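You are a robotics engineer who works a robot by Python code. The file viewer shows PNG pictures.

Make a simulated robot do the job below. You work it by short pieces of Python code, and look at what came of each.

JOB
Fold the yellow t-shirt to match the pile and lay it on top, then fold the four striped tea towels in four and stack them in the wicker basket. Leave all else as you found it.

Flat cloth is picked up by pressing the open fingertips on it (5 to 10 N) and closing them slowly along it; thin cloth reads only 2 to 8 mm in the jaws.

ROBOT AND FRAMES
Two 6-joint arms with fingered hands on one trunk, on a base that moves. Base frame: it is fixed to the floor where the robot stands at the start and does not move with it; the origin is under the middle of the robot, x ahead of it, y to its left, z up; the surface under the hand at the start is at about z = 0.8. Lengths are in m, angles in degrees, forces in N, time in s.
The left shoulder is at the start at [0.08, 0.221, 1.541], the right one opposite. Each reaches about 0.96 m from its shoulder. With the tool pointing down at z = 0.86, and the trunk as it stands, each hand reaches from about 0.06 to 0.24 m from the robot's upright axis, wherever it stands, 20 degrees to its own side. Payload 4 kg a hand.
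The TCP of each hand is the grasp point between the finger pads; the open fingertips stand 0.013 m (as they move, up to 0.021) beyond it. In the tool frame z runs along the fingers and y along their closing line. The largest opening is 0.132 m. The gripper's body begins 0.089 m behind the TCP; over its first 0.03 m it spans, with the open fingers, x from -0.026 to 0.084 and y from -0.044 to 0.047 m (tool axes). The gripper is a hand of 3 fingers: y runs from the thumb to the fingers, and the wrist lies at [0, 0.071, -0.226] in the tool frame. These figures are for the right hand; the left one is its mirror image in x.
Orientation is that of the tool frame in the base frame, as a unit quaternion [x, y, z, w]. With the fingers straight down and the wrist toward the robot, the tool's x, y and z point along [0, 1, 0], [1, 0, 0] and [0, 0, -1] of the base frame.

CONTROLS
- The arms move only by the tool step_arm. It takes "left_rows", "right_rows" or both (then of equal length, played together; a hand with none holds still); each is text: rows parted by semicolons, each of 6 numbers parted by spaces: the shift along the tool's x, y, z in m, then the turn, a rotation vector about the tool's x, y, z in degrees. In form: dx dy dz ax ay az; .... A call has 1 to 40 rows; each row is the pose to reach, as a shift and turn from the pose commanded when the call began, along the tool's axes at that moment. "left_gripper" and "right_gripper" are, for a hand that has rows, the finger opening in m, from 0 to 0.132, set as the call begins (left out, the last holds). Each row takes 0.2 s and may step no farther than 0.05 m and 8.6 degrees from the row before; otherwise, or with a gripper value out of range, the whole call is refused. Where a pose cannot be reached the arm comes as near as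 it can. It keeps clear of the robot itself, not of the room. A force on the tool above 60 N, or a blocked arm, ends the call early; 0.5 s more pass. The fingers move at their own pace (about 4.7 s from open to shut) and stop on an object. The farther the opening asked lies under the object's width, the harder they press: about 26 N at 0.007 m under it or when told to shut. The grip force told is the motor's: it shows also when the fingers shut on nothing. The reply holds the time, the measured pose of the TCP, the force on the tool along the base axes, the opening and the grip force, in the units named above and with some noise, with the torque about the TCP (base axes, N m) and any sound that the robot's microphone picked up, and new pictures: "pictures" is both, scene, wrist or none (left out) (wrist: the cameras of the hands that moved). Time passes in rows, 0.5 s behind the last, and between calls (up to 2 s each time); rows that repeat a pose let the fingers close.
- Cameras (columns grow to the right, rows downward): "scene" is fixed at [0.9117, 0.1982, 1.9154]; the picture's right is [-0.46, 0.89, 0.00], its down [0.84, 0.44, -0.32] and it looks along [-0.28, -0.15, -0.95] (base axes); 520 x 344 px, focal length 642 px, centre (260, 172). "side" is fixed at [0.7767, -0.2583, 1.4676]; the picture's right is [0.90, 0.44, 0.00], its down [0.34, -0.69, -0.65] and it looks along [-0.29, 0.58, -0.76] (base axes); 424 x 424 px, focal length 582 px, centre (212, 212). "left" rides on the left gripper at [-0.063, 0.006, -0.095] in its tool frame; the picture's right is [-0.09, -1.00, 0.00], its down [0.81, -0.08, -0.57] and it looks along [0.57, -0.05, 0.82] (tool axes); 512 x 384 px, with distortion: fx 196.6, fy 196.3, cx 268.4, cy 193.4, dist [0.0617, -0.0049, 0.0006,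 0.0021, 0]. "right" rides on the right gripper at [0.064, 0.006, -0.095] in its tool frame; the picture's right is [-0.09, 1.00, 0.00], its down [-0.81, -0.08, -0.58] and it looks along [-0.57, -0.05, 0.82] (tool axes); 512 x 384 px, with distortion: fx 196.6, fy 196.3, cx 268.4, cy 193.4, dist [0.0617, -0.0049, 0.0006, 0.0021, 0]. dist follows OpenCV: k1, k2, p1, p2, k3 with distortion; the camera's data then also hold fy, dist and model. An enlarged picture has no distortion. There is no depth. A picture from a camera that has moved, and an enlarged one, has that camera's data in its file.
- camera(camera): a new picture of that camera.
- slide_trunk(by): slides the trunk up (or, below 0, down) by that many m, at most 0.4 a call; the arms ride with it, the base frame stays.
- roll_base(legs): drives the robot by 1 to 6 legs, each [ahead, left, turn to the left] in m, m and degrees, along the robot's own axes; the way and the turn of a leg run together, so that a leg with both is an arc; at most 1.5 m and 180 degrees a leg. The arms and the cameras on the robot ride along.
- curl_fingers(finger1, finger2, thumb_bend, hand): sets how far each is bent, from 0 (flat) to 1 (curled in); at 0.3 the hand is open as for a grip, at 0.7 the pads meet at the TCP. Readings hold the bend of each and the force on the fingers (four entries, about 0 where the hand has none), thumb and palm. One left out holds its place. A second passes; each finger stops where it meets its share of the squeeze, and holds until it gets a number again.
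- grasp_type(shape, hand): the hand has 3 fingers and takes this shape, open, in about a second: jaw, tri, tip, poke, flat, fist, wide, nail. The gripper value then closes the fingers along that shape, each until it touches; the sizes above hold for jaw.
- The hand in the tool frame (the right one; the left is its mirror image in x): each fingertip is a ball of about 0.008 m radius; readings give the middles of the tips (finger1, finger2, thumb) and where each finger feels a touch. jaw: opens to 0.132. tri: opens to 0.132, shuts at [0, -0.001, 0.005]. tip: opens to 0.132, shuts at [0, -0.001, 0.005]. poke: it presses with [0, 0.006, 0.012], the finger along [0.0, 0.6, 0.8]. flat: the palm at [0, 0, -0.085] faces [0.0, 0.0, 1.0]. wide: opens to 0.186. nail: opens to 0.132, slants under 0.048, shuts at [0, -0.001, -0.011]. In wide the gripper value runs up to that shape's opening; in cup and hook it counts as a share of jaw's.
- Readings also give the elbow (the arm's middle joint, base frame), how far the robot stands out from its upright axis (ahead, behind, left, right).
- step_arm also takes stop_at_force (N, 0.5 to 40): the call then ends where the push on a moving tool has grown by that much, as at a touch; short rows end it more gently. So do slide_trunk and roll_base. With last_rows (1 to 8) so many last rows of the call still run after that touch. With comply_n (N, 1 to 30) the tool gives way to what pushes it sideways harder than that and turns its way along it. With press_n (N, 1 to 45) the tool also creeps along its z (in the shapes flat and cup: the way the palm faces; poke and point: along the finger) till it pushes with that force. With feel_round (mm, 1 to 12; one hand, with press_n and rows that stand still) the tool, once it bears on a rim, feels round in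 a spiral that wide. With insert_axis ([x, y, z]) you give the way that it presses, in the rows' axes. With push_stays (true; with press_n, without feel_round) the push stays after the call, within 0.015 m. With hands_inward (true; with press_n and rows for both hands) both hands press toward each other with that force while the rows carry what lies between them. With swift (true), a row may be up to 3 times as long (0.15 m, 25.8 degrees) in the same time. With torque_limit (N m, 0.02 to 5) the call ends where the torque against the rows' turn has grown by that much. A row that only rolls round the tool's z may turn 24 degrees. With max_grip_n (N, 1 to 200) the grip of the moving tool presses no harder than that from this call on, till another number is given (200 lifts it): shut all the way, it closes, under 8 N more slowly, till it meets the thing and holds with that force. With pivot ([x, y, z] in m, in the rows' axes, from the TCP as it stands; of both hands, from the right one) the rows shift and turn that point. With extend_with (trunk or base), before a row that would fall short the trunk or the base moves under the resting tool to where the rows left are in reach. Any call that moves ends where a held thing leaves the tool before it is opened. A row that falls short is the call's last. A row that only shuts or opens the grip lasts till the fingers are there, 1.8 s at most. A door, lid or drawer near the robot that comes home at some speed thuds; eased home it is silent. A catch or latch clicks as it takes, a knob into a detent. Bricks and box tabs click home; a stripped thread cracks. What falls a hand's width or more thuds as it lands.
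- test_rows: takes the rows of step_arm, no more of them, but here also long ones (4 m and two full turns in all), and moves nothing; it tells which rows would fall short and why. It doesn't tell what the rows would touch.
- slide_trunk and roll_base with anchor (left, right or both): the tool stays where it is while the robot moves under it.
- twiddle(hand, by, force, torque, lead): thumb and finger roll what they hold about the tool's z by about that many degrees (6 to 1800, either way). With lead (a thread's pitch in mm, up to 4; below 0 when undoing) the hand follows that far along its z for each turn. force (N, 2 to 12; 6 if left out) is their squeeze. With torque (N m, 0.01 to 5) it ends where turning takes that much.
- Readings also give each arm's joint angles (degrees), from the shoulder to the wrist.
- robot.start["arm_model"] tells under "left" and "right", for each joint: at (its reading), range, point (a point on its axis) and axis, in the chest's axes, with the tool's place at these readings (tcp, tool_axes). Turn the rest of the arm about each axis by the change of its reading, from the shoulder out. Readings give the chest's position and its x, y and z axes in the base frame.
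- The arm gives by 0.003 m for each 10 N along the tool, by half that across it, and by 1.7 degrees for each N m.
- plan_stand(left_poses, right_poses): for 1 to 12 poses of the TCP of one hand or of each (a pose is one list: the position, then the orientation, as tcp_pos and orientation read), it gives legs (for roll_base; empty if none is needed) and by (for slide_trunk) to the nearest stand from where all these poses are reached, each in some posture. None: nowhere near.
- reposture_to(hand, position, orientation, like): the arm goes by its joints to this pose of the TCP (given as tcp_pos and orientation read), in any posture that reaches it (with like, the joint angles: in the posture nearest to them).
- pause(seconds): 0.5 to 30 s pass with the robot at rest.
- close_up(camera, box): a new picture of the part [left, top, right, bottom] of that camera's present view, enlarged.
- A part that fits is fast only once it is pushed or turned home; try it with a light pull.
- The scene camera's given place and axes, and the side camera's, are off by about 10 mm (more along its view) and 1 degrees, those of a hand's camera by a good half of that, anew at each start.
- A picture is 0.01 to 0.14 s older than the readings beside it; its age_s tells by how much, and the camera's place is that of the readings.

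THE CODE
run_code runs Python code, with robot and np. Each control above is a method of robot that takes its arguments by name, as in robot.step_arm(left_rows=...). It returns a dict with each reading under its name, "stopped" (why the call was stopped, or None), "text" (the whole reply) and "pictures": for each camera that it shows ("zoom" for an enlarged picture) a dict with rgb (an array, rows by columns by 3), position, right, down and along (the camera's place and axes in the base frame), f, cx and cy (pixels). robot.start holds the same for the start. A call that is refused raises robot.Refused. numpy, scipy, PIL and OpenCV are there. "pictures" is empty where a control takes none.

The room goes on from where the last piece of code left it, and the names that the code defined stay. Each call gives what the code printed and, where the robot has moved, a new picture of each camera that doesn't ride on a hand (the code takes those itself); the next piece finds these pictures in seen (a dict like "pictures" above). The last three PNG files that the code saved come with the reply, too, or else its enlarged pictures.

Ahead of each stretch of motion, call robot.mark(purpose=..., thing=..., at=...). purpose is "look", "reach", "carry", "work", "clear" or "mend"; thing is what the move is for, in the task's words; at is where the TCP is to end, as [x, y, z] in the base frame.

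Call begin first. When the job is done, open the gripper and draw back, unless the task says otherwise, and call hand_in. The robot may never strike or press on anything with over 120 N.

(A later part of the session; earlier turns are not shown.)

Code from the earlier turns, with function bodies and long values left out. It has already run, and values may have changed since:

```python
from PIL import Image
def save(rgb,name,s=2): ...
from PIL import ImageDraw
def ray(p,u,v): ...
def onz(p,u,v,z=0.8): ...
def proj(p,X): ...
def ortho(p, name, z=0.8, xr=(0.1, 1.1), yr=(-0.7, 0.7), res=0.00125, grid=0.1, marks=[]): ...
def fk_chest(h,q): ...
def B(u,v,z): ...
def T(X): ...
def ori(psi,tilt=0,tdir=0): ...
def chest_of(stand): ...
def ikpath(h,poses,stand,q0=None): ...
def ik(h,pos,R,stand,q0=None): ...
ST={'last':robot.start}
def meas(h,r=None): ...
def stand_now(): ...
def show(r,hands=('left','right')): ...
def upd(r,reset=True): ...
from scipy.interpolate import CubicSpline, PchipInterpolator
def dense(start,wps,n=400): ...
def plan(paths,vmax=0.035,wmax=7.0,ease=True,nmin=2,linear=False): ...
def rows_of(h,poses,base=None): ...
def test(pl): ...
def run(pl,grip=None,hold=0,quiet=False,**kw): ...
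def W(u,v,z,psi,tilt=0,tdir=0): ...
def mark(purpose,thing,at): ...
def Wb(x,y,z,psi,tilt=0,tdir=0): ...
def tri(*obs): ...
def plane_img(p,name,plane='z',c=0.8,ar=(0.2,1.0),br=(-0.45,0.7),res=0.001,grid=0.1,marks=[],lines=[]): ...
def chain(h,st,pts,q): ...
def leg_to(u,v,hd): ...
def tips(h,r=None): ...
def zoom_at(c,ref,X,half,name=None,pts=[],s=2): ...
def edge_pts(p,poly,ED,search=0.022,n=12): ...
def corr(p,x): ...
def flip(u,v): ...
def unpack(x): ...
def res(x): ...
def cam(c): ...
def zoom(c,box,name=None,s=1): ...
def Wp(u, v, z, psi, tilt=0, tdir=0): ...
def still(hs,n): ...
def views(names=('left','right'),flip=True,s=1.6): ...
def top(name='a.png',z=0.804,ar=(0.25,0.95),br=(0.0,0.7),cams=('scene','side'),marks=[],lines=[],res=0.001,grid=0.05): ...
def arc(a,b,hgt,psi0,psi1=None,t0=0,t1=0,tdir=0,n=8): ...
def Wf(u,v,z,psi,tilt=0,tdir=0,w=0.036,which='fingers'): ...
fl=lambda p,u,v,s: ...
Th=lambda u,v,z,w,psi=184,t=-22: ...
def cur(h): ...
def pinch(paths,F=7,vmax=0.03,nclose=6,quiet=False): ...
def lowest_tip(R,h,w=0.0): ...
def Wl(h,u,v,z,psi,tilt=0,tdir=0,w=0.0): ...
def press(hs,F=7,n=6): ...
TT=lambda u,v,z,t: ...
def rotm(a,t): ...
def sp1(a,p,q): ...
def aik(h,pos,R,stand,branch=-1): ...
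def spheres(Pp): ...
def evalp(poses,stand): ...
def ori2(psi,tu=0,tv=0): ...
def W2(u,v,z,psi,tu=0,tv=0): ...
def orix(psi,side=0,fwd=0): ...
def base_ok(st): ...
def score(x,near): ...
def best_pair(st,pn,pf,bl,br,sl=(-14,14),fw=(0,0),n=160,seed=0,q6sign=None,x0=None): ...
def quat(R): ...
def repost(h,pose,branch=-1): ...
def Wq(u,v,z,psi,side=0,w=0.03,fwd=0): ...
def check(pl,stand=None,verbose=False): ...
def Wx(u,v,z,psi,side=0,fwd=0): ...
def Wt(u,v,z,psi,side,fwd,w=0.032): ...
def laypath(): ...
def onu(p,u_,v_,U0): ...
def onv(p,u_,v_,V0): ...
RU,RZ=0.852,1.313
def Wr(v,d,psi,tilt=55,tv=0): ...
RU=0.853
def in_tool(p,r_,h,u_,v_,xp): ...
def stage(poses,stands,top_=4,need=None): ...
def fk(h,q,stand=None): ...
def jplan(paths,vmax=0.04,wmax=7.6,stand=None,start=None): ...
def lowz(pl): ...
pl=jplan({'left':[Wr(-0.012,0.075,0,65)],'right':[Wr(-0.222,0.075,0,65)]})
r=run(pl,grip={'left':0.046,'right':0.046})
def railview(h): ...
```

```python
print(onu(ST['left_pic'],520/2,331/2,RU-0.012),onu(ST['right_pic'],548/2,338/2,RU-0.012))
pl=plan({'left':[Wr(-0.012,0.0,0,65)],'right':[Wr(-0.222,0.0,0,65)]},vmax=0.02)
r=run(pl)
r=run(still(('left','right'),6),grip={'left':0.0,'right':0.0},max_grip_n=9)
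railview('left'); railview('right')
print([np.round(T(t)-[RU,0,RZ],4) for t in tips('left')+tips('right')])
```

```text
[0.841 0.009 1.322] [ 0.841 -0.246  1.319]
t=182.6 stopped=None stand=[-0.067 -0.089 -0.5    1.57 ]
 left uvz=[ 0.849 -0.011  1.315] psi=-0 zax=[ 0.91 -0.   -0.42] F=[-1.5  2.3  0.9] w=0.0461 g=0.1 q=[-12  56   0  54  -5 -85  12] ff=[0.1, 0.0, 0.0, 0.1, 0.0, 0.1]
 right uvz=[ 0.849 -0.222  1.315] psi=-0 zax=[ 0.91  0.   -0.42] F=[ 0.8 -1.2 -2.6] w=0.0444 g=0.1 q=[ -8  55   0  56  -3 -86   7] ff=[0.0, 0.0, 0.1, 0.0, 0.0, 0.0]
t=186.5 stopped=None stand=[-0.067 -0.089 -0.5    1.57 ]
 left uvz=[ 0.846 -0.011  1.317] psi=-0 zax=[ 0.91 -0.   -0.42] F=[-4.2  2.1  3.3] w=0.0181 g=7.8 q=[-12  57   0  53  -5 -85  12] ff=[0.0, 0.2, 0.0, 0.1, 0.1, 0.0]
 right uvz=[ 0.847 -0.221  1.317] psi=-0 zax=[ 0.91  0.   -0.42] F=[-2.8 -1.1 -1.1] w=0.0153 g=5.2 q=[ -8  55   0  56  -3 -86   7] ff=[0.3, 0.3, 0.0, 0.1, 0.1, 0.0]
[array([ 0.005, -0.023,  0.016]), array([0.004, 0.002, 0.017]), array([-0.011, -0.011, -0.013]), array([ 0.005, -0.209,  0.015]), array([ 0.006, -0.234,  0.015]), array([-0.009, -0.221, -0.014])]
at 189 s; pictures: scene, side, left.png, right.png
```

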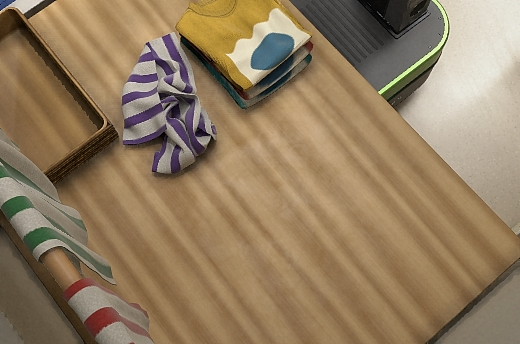

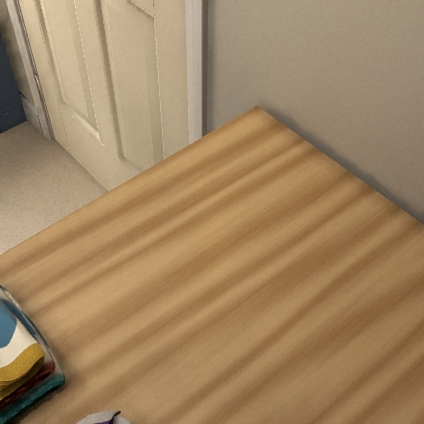

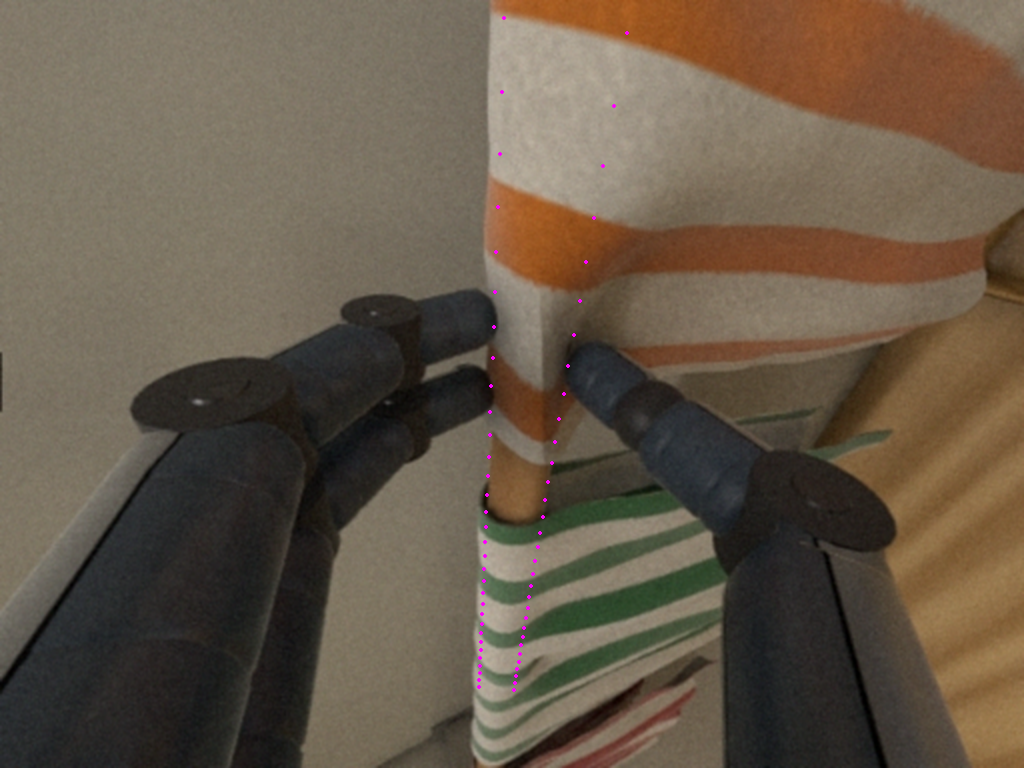

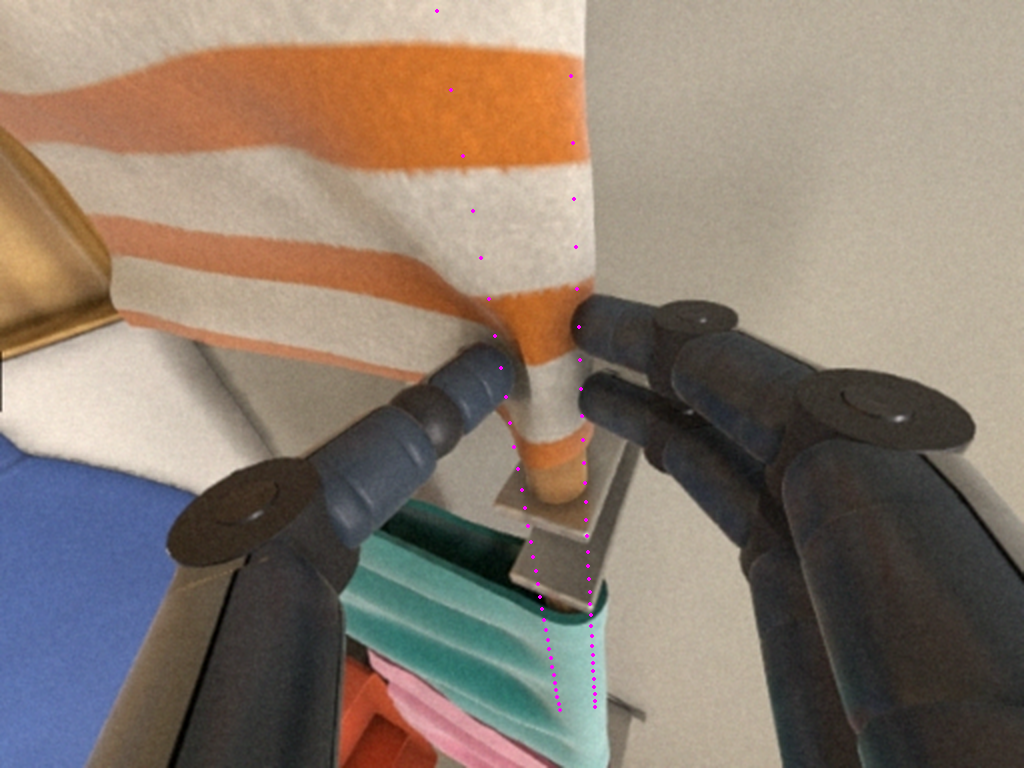

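```python
mark('work','orange striped tea towel, pluck at its middle',Wr(-0.222,0.03,0,65)[0])
pl=plan({'left':[Wr(-0.012,0.026,0,65)],'right':[Wr(-0.222,0.026,0,65)]},nmin=14,ease=False)
r=run(pl,grip={'left':0.0,'right':0.0},max_grip_n=12)
railview('left'); railview('right')
```

```text
t=193.5 stopped=None stand=[-0.067 -0.089 -0.5    1.57 ]
 left uvz=[ 0.827 -0.012  1.324] psi=0 zax=[ 0.91  0.01 -0.42] F=[-0.1  2.7 -0.1] w=0.0062 g=11.5 q=[-12  53   0  62  -6 -91  12] ff=[0.0, 0.0, 0.0, 0.1, 0.0, 0.1]
 right uvz=[ 0.828 -0.223  1.324] psi=-0 zax=[ 0.91  0.   -0.42] F=[ 1.9 -2.  -2.9] w=0.0048 g=12.3 q=[ -8  52   0  65  -3 -91   7] ff=[0.1, 0.1, 0.0, 0.0, 0.1, 0.0]
at 194 s; pictures: scene, side, left.png, right.png
```

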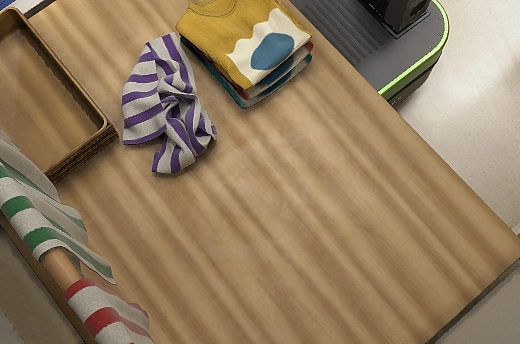

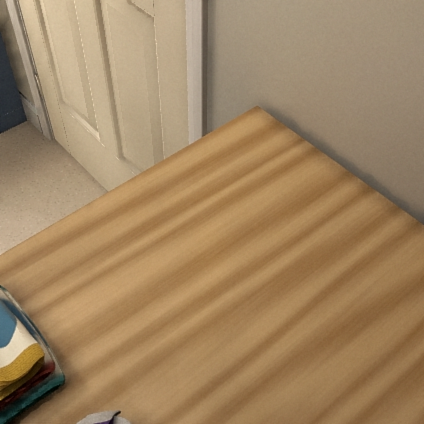

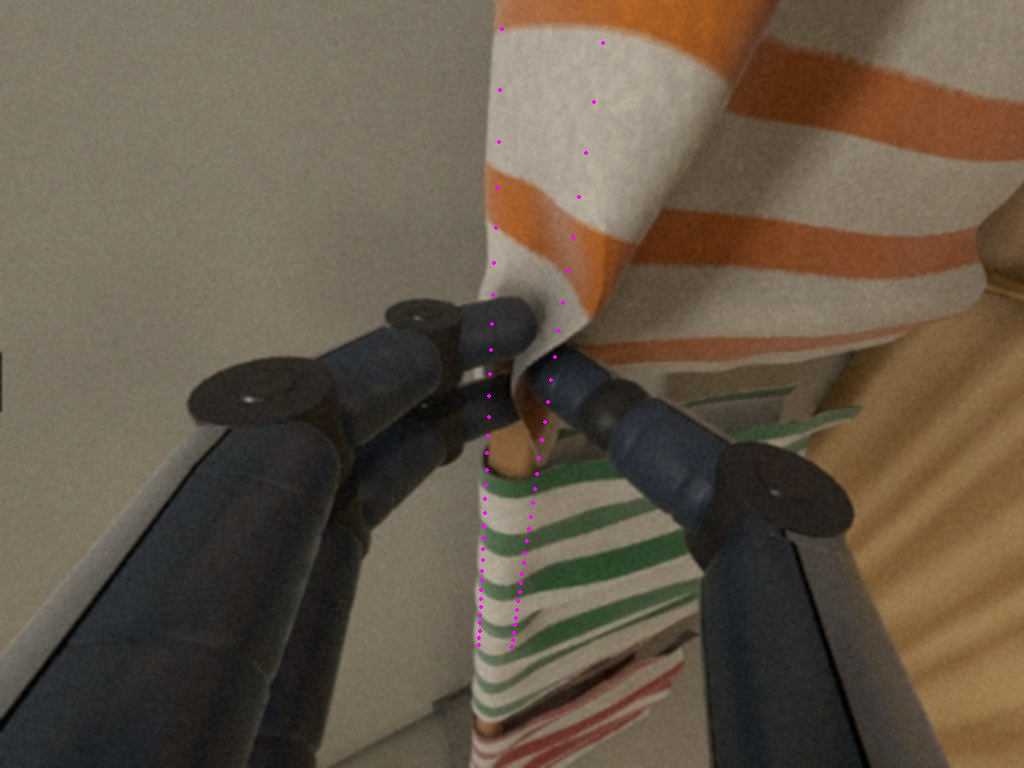

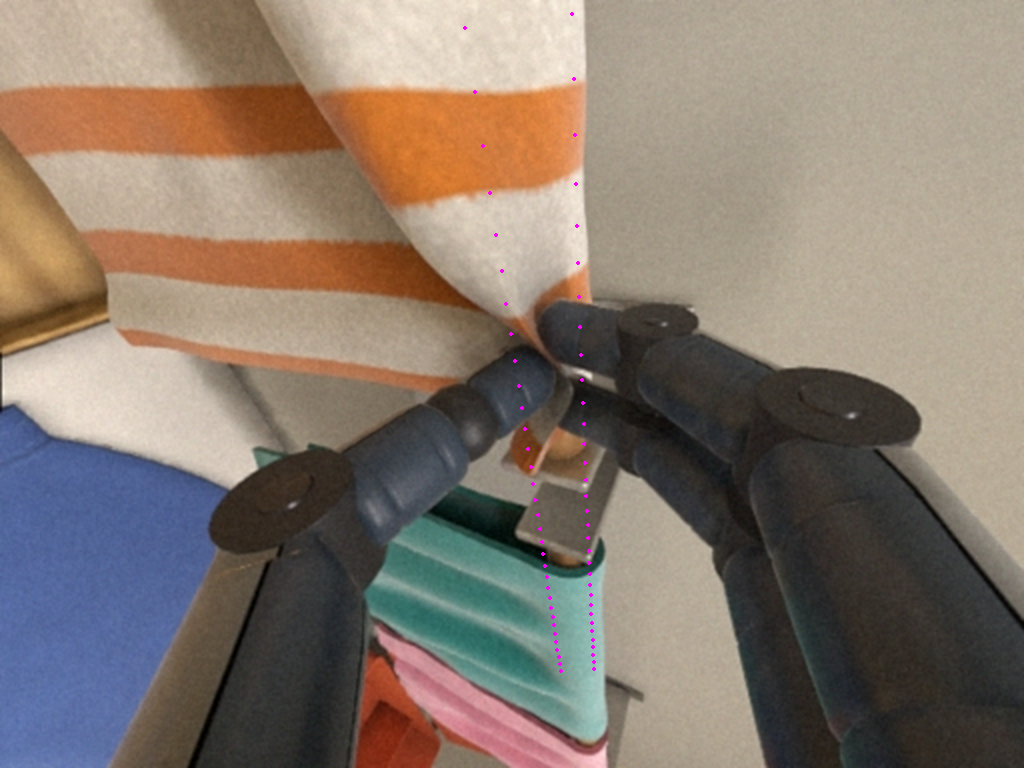

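```python
pl=plan({'left':[W(0.78,-0.011,1.36,0,72),W(0.68,-0.011,1.39,0,84),W(0.585,-0.011,1.35,0,88)],'right':[W(0.78,-0.223,1.36,0,72),W(0.68,-0.223,1.39,0,84),W(0.585,-0.223,1.35,0,88)]},vmax=0.024)
check(pl); test(pl)
mark('carry','orange striped tea towel',B(0.47,0.245,0.825))
r=run(pl,grip={'left':0.0,'right':0.0},max_grip_n=200,hold=2)
views(('left','right'),flip=False)
```

```text
rows 14 joint margin 19, arm gap 0.026, wall gap 0.124, largest joint step 8
every row is in reach
left fingertips at the last pose, as now bent (base frame): [[0.533, -0.252, 1.356], [0.542, -0.23, 1.356], [0.534, -0.239, 1.342]]
right fingertips at the last pose, as now bent (base frame): [[0.458, -0.425, 1.356], [0.449, -0.447, 1.357], [0.45, -0.435, 1.343]]
t=197.6 stopped=None stand=[-0.067 -0.089 -0.5    1.57 ]
 left uvz=[ 0.584 -0.009  1.35 ] psi=-0 zax=[ 1.   -0.   -0.03] F=[-1.2  3.6  0.7] w=0.0055 g=25.8 q=[-22  10   0 126 -16 -90  15] ff=[0.1, 0.0, 0.0, 0.0, 0.0, 0.1]
 right uvz=[ 0.584 -0.222  1.35 ] psi=3 zax=[ 1.   -0.   -0.04] F=[ 1.9 -2.9 -3.2] w=0.0034 g=26.2 q=[-15   9   0 128 -11 -90  10] ff=[0.0, 0.0, 0.1, 0.1, 0.1, 0.1]
at 200 s; pictures: scene, side, left.png, right.png
```

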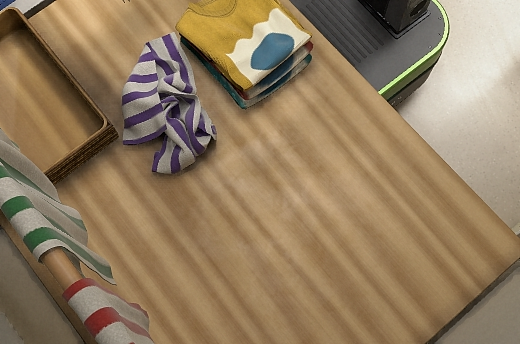

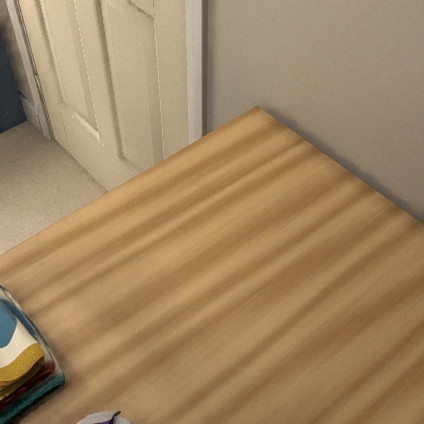

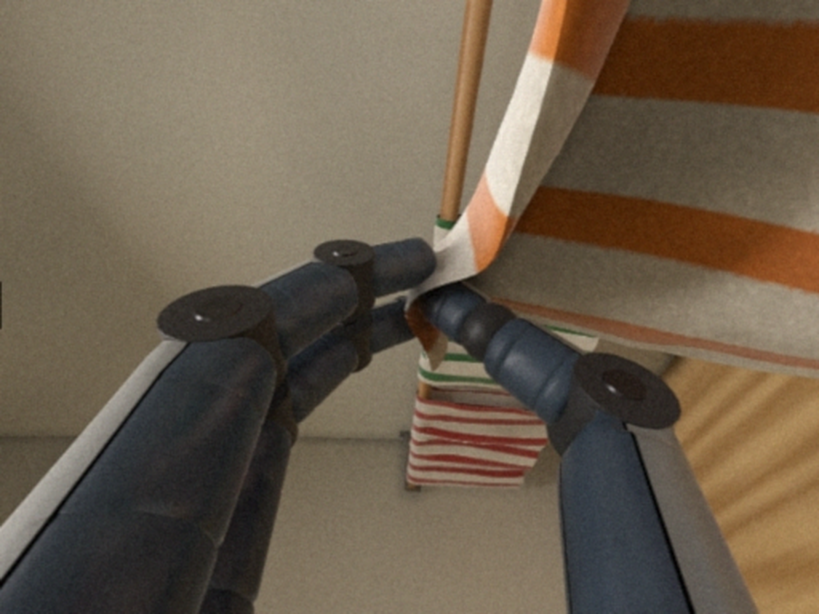

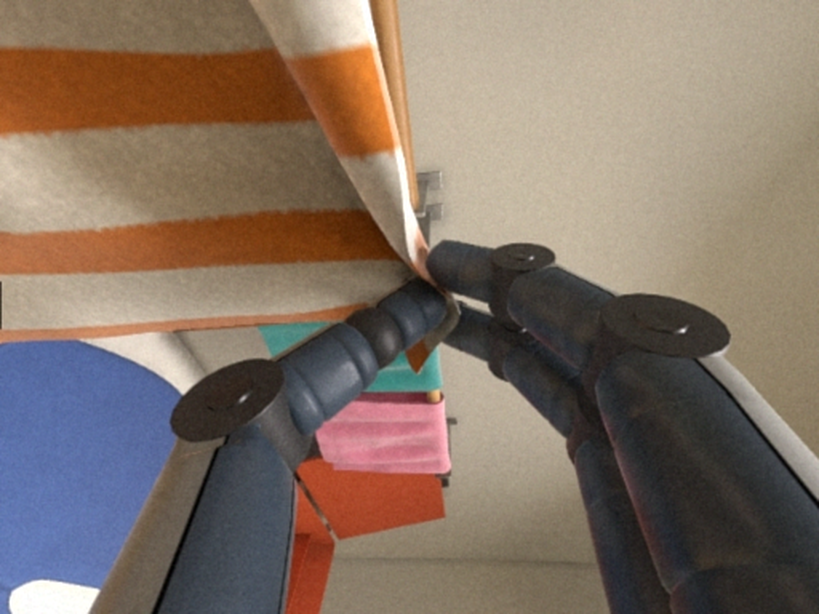

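```python
def rel(pose,st_to,st_from=None):
    """pose wanted at stand st_to -> the same pose relative to the robot at st_from"""
    st_from=st_from or stand_now(); c1,R1_=chest_of(st_to); c0,R0_=chest_of(st_from); M=R0_@R1_.T
    return (c0+M@(pose[0]-c1),M@pose[1])
LAY=(0.14,0.22,30,1.57)
VC=0.36
s0={'left':W(0.70,VC+0.108,1.15,0,62),'right':W(0.70,VC-0.108,1.15,0,62)}
pl=plan({h:[rel(s0[h],LAY)] for h in s0},vmax=0.03)
check(pl); test(pl)
for z,u,t in ((1.15,0.70,62),(1.04,0.70,55),(0.93,0.58,45),(0.828,0.47,36)): print(np.round(evalp({'left':W(u,VC+0.108,z,0,t),'right':W(u,VC-0.108,z,0,t)},LAY)[:3],3))
print(base_ok(LAY))
```

```text
rows 12 joint margin 15, arm gap 0.022, wall gap 0.363, largest joint step 3
every row is in reach
left fingertips at the last pose, as now bent (base frame): [[0.429, -0.37, 1.153], [0.449, -0.357, 1.153], [0.434, -0.358, 1.144]]
right fingertips at the last pose, as now bent (base frame): [[0.275, -0.486, 1.152], [0.255, -0.5, 1.152], [0.26, -0.486, 1.144]]
[15.105  0.032  0.126]
[25.365  0.032  0.126]
[32.933  0.032  0.126]
[39.025  0.032  0.126]
0.021794919243112276
at 201 s; pictures: scene, side
```

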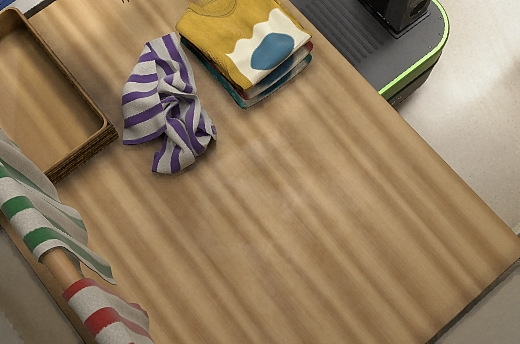

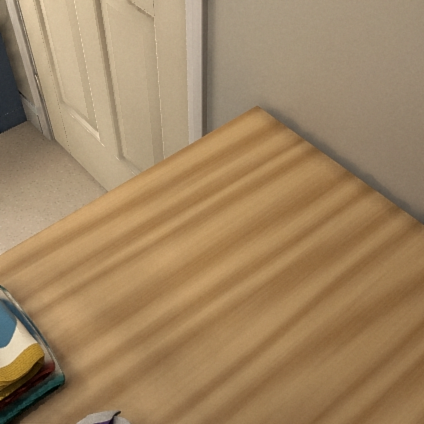

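```python
LAY=(0.13,0.19,30,1.57)
for z,u,t in ((1.15,0.70,62),(1.04,0.70,55),(0.93,0.58,45),(0.828,0.47,36)): print(np.round(evalp({'left':W(u,VC+0.108,z,0,t),'right':W(u,VC-0.108,z,0,t)},LAY)[:3],3))
print(np.round(evalp({'left':Wq(0.49,VC,0.812,-105,8),'right':Wq(0.67,VC,0.812,-88,-4)},LAY)[:3],3))
pl=plan({h:[rel(s0[h],LAY)] for h in s0},vmax=0.03)
r=run(pl,quiet=True)
r=upd(robot.roll_base(legs=[leg_to(*LAY[:3])])); show(r)
views(('left','right'),flip=False)
zoom('side',[124,124,424,424],'a.png',2)
```

```text
[14.091  0.032  0.126]
[24.507  0.032  0.126]
[31.806  0.032  0.126]
[38.995  0.032  0.126]
[22.94   0.057  0.184]
t=206.9 stopped=None stand=[ 0.122  0.196 30.8    1.57 ]
 left uvz=[0.685 0.478 1.151] psi=1 zax=[ 0.88  0.01 -0.47] F=[-0.3  1.4 -0.5] w=0.0055 g=25.5 q=[-24  12   0 102   2 -92  -5] ff=[0.1, 0.0, 0.1, 0.1, 0.1, 0.0]
 right uvz=[0.69  0.262 1.15 ] psi=1 zax=[ 0.88  0.01 -0.47] F=[ 2.   0.1 -2.3] w=0.0034 g=25.7 q=[ -13   -8    0  126  -15 -101   38] ff=[0.0, 0.0, 0.1, 0.0, 0.0, 0.1]
at 209 s; pictures: scene, side, left.png, right.png, a.png
```

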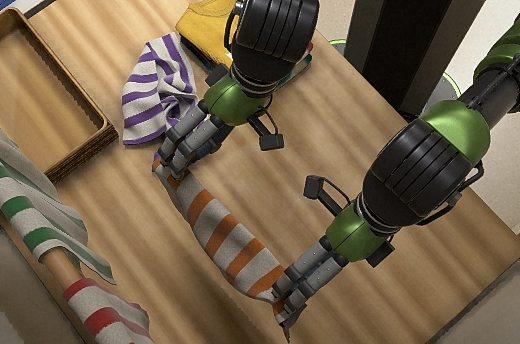

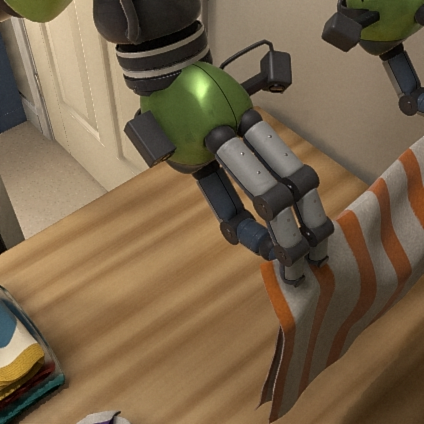

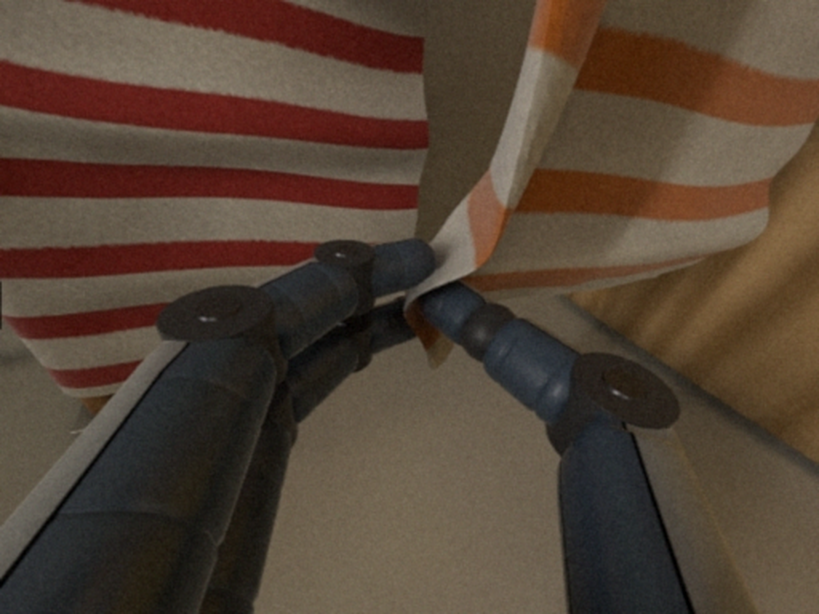

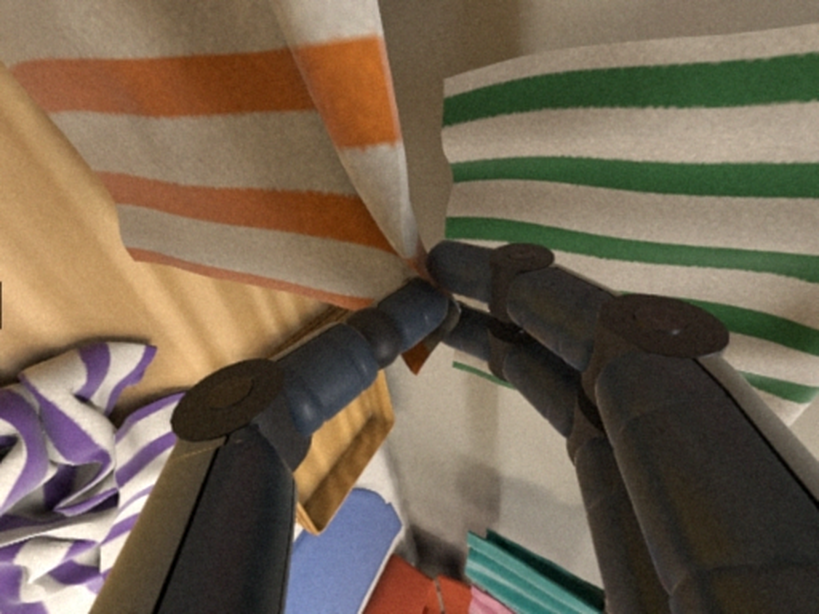

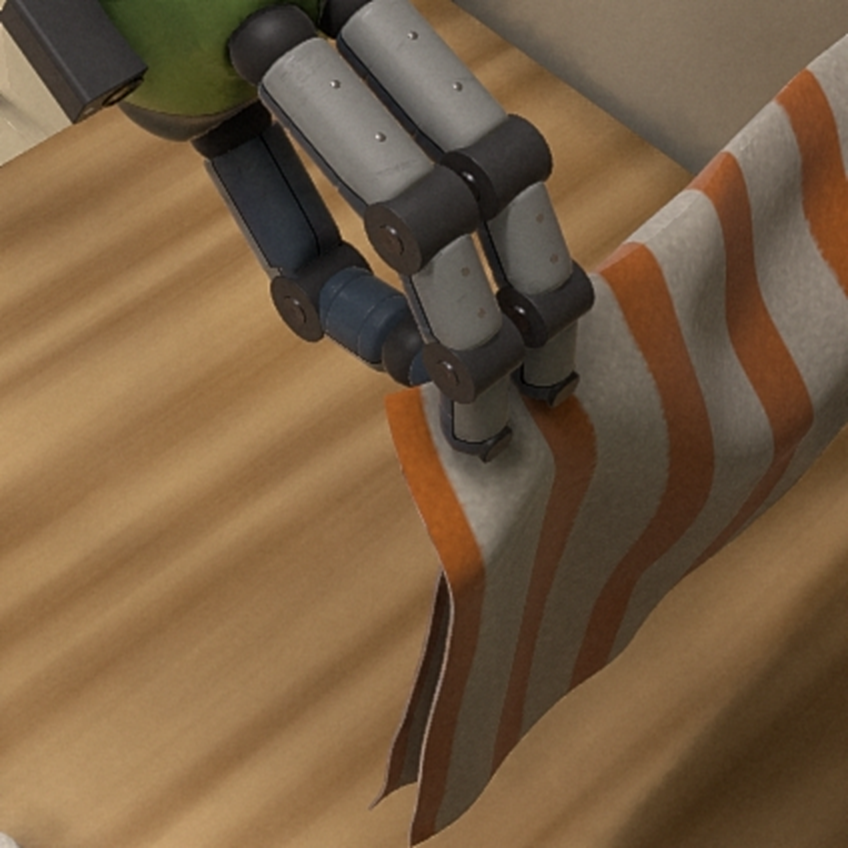

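```python
def both(wps,vc,hs,psi=(0,0)):
    return {'left':[W(u,vc+hs,z,psi[0],t) for u,z,t in wps],'right':[W(u,vc-hs,z,psi[1],t) for u,z,t in wps]}
LAYW=[(0.725,1.07,56),(0.695,1.012,53),(0.58,0.915,45),(0.485,0.84,38),(0.46,0.828,36)]
pl=plan(both(LAYW,VC,0.108),vmax=0.026)
check(pl)
r=run(pl)
views(('left','right'),flip=False)
top('a.png',ar=(0.35,0.8),br=(0.1,0.6),res=0.0007,cams=('scene','side'))
```

```text
rows 20 joint margin 15, arm gap 0.032, wall gap 0.119, largest joint step 6
t=214.0 stopped=None stand=[ 0.122  0.196 30.8    1.57 ]
 left uvz=[0.46  0.469 0.827] psi=-0 zax=[ 0.59 -0.   -0.81] F=[-0.1  1.3  0.6] w=0.0053 g=26.3 q=[-22  -6   0  78  -1 -76  -8] ff=[0.0, 0.1, 0.1, 0.0, 0.0, 0.0]
 right uvz=[0.461 0.252 0.828] psi=-0 zax=[ 0.59 -0.   -0.81] F=[ 0.7 -0.4 -1.3] w=0.0035 g=26.1 q=[-38 -19   0  89   4 -72  68] ff=[0.0, 0.0, 0.1, 0.0, 0.0, 0.0]
at 214 s; pictures: scene, side, left.png, right.png, a.png
```

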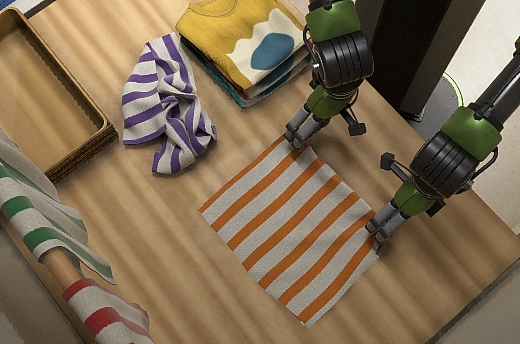

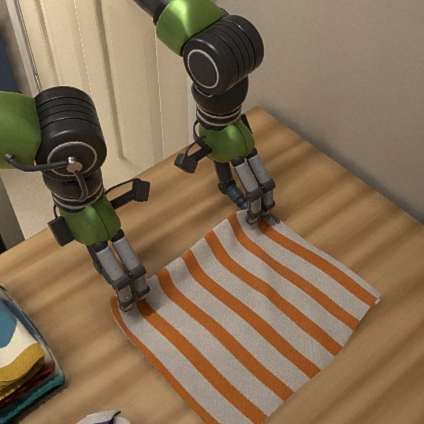

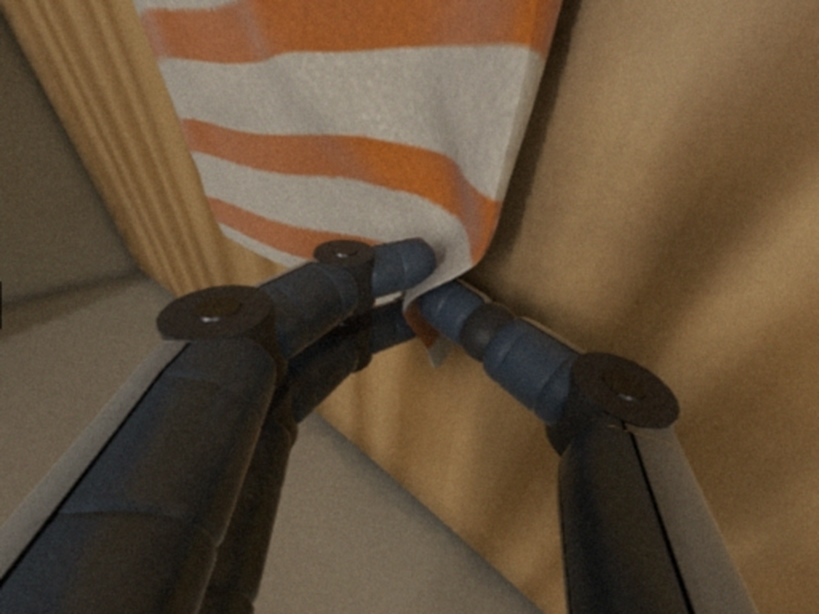

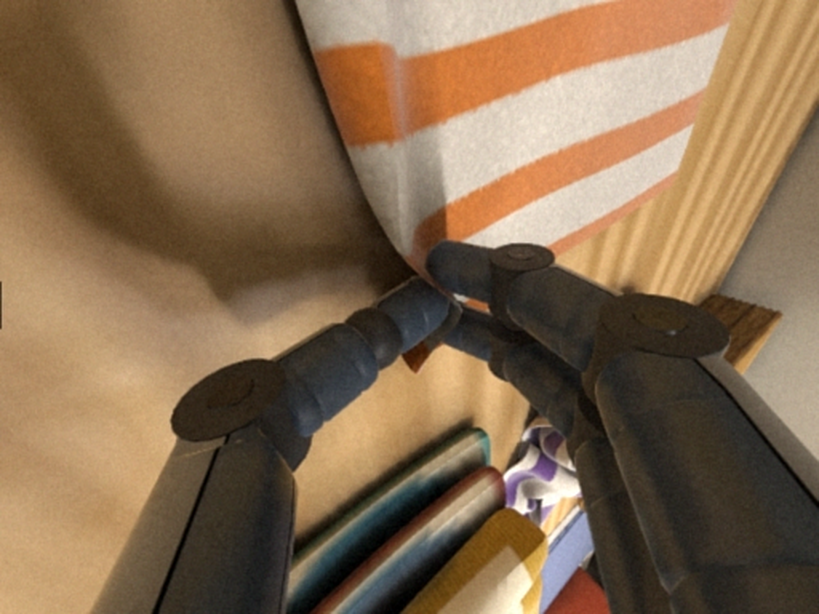

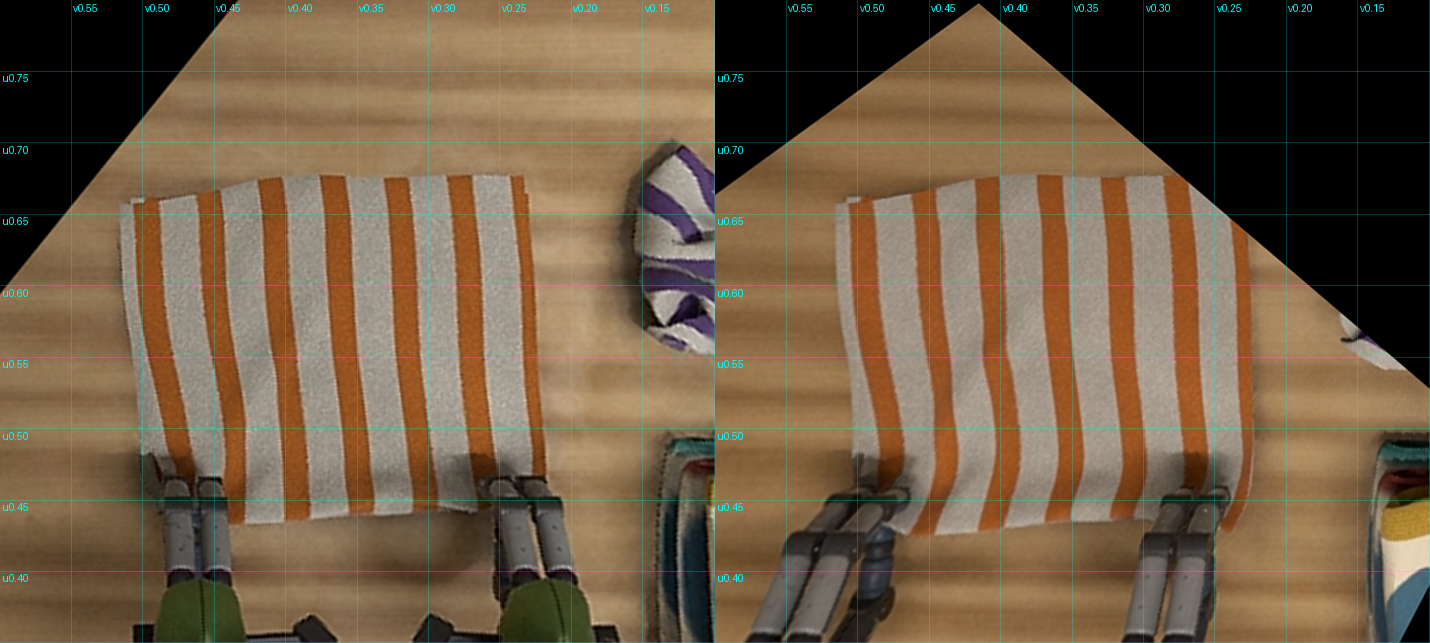

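```python
mark('clear','orange striped tea towel',B(0.42,0.252,0.86))
r=run(plan(both([(0.448,0.833,33)],VC,0.108),nmin=5,ease=False),grip={'left':0.034,'right':0.034},quiet=True)
aL=Wq(0.468,0.361,0.875,-102,8,0.034); aR=Wq(0.642,0.372,0.875,-86,-4,0.034)
pl=jplan({'left':[W(0.415,VC+0.108,0.86,-5,32),aL],'right':[W(0.415,VC-0.108,0.86,-3,32),aR]})
check(pl); test(pl); print(lowz(pl)); print([np.round(T(p),3).tolist() for p,_ in pl['left'][::2]]); print([np.round(T(p),3).tolist() for p,_ in pl['right'][::2]])
```

```text
row 7 [30.369 -0.014  0.166] [-33 -11   0  89 -20 -85 -37] [-37 -14   0  93  21 -73 100]
  row 8 [30.687 -0.028  0.173] [-35 -10   0  89 -23 -84 -42] [-34 -11   0  91  23 -72 102]
  row 9 [31.051 -0.034  0.173] [-37  -9   0  88 -25 -84 -47] [-31  -8   0  88  25 -71 104]
  row 10 [31.46  -0.029  0.173] [-39  -8   0  87 -27 -84 -51] [-27  -5   0  85  27 -70 106]
  row 11 [31.912 -0.013  0.174] [-41  -7   0  86 -29 -83 -56] [-24  -2   0  82  29 -69 108]
rows 17 joint margin 30, arm gap -0.034, wall gap 0.127, largest joint step 7
every row is in reach
left fingertips at the last pose, as now bent (base frame): [[0.548, 0.133, 0.875], [0.568, 0.119, 0.878], [0.587, 0.168, 0.873]]
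right fingertips at the last pose, as now bent (base frame): [[0.739, 0.062, 0.874], [0.717, 0.07, 0.875], [0.745, 0.115, 0.873]]
{'left': (np.float64(0.841), np.float64(0.468)), 'right': (np.float64(0.841), np.float64(0.642))}
[[0.439, 0.469, 0.841], [0.414, 0.468, 0.86], [0.414, 0.458, 0.859], [0.418, 0.443, 0.86], [0.425, 0.426, 0.861], [0.435, 0.408, 0.864], [0.446, 0.39, 0.868], [0.46, 0.371, 0.875], [0.468, 0.361, 0.88]]
[[0.438, 0.253, 0.841], [0.409, 0.248, 0.859], [0.403, 0.262, 0.86], [0.41, 0.288, 0.86], [0.431, 0.32, 0.86], [0.47, 0.35, 0.862], [0.528, 0.372, 0.866], [0.601, 0.377, 0.874], [0.642, 0.372, 0.88]]
at 215 s; pictures: scene, side
```

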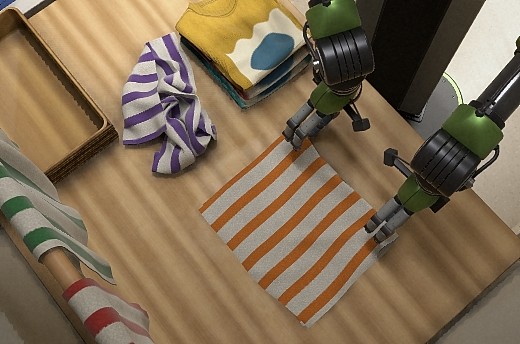

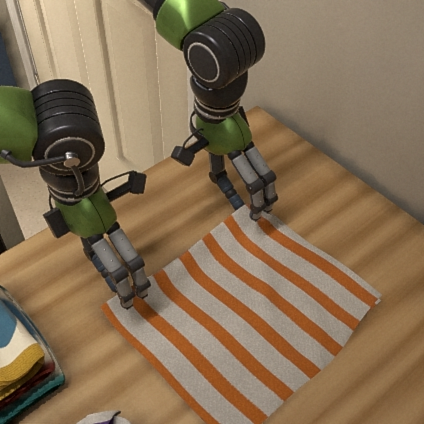

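```python
def to_mid(aL,aR,vc):
    return plan({'left':[W(0.412,vc+0.108,0.845,-5,30),W(0.41,vc+0.09,0.885,-55,18),aL],'right':[W(0.415,vc-0.108,0.845,-5,30),W(0.53,vc-0.085,0.895,-50,18),aR]},wmax=7.6)
pl=to_mid(aL,aR,VC)
check(pl); test(pl)
mark('reach','orange striped tea towel, middle line',B(0.642,0.372,0.816))
r=run(pl)
top('a.png',ar=(0.35,0.8),br=(0.1,0.6),res=0.0007,cams=('scene','side'),marks=[T(t)[:2] for t in tips('left')+tips('right')])
top('b.png',ar=(0.35,0.8),br=(0.1,0.6),res=0.0007,cams=('left','right'),marks=[T(t)[:2] for t in tips('left')+tips('right')])
```

```text
rows 17 joint margin 21, arm gap 0.028, wall gap 0.127, largest joint step 7
every row is in reach
left fingertips at the last pose, as now bent (base frame): [[0.548, 0.133, 0.875], [0.568, 0.119, 0.878], [0.587, 0.168, 0.873]]
right fingertips at the last pose, as now bent (base frame): [[0.739, 0.062, 0.874], [0.717, 0.07, 0.875], [0.745, 0.115, 0.873]]
t=219.4 stopped=None stand=[ 0.122  0.196 30.8    1.57 ]
 left uvz=[0.467 0.361 0.88 ] psi=-102 zax=[ 0.12 -0.09 -0.99] F=[ 0.4  0.5 -0.2] w=0.0340 g=0.0 q=[-49  -1   0  82 -38 -81 -75] ff=[0.0, 0.0, 0.0, 0.1, 0.0, 0.0]
 right uvz=[0.642 0.372 0.879] psi=-86 zax=[-0.07 -0.05 -1.  ] F=[ 0.   0.2 -0.2] w=0.0337 g=0.0 q=[ -6  13   0  66  37 -64 112] ff=[0.0, 0.0, 0.0, 0.1, 0.0, 0.0]
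at 219 s; pictures: scene, side, a.png, b.png
```

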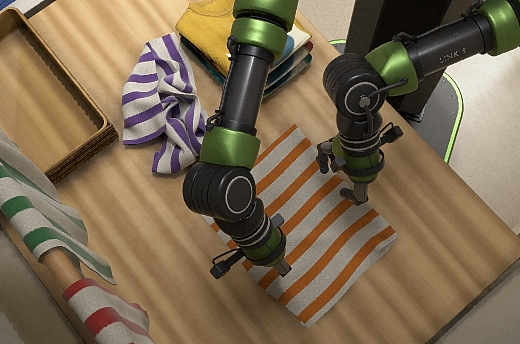

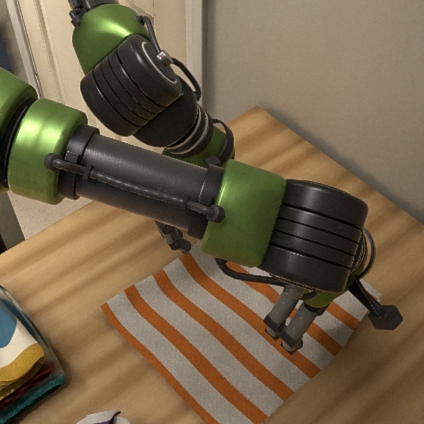

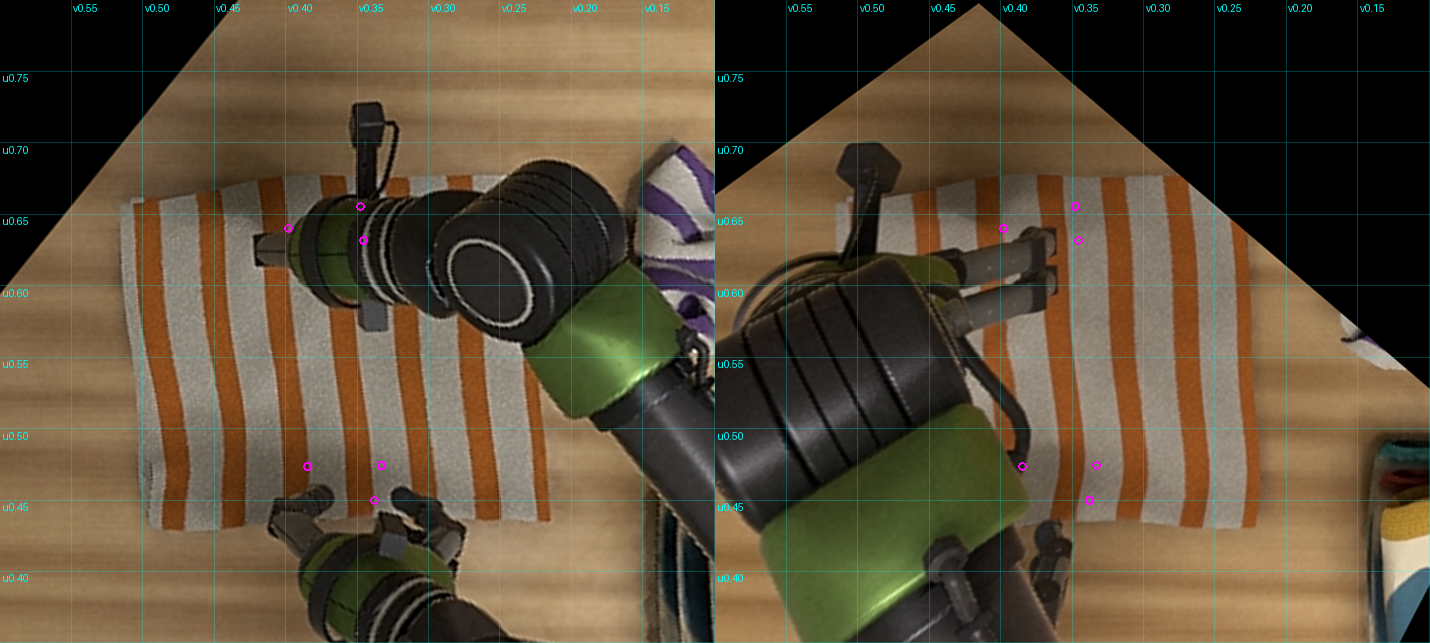

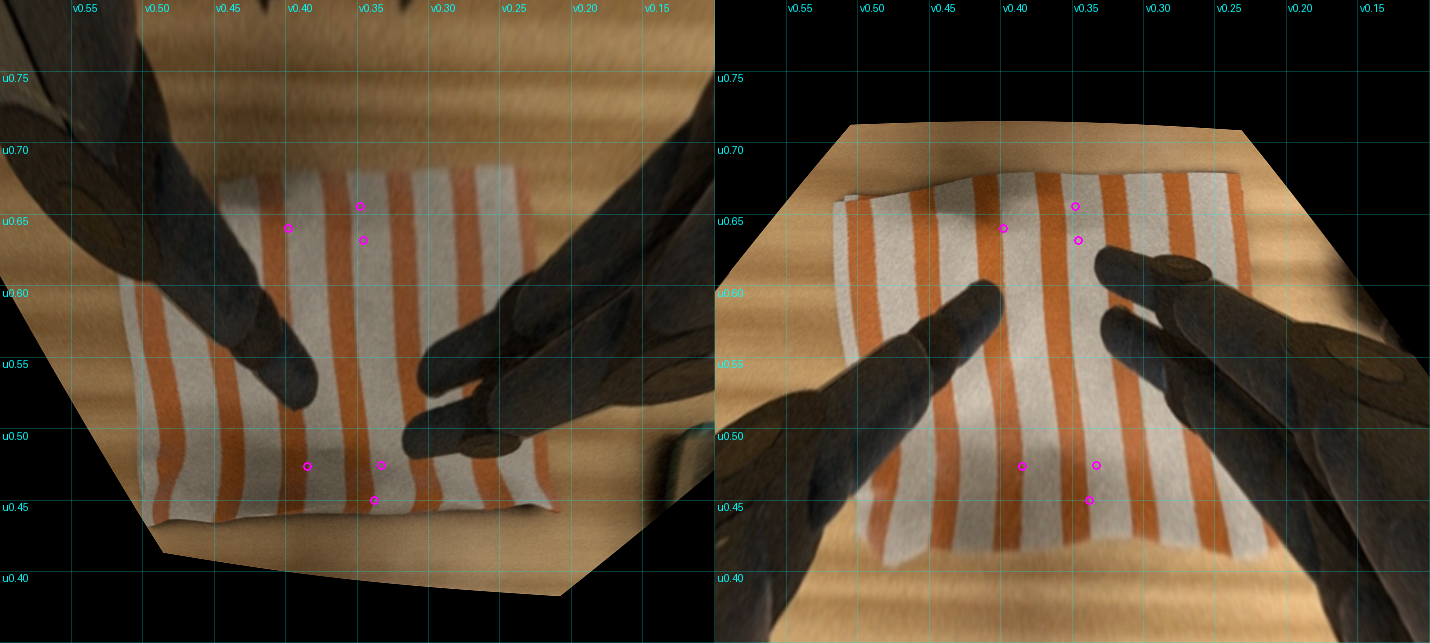

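```python
def midpinch(pL,pR,psiL=-100,psiR=-86):
    aL=Wq(*pL,0.815,psiL,7,0.034); aR=Wq(*pR,0.815,psiR,-3,0.034)
    r=run(plan({'left':[aL],'right':[aR]},vmax=0.022),quiet=True)
    press(('left','right'),7,5)
    return run(still(('left','right'),6),grip={'left':0.0,'right':0.0},press_n=7)
r=midpinch((0.468,0.359),(0.644,0.373))
mark('work','orange striped tea towel, fold in four',B(0.644,0.373,0.9))
r=run(plan({'left':[Wx(0.467,0.359,0.885,-100,9,0)],'right':[Wx(0.645,0.373,0.885,-84,-2,0)]},vmax=0.02))
views(('left','right'))
```

```text
t=224.6 stopped=None stand=[ 0.122  0.196 30.8    1.57 ]
 left uvz=[0.469 0.358 0.816] psi=-100 zax=[ 0.11 -0.08 -0.99] F=[-0.3  0.4  7.2] w=0.0274 g=0.3 q=[-49   4   0  65 -39 -73 -66] ff=[0.0, 0.0, 0.1, 0.0, 0.0, 0.0]
 right uvz=[0.644 0.374 0.817] psi=-86 zax=[-0.05 -0.04 -1.  ] F=[-0.9 -1.6  8.6] w=0.0318 g=0.0 q=[ -6  18   0  46  42 -52 101] ff=[0.0, 0.0, 0.0, 0.0, 0.0, 0.0]
t=227.4 stopped=None stand=[ 0.122  0.196 30.8    1.571]
 left uvz=[0.47  0.358 0.814] psi=-100 zax=[ 0.11 -0.08 -0.99] F=[1.4 0.4 7.1] w=0.0108 g=26.0 q=[-49   5   0  64 -39 -73 -66] ff=[0.0, 0.1, 0.0, 0.0, 0.0, 0.0]
 right uvz=[0.644 0.374 0.815] psi=-86 zax=[-0.05 -0.05 -1.  ] F=[-1.8 -1.1  9.9] w=0.0000 g=25.9 q=[ -6  18   0  46  42 -52 101] ff=[0.1, 0.1, 0.1, 0.1, 0.1, 0.0]
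t=229.2 stopped=None stand=[ 0.122  0.196 30.8    1.57 ]
 left uvz=[0.467 0.359 0.885] psi=-100 zax=[ 0.15 -0.03 -0.99] F=[ 2.1  0.5 -0.3] w=0.0078 g=26.3 q=[-51  -1   0  82 -41 -84 -70] ff=[0.1, 0.1, 0.0, 0.1, 0.1, 0.0]
 right uvz=[0.645 0.371 0.885] psi=-84 zax=[-0.03  0.   -1.  ] F=[-2.2 -0.1 -0.4] w=0.0000 g=26.4 q=[ -5  11   0  69  39 -64 108] ff=[0.0, 0.0, 0.0, 0.0, 0.0, 0.0]
at 229 s; pictures: scene, side, left.png, right.png
```

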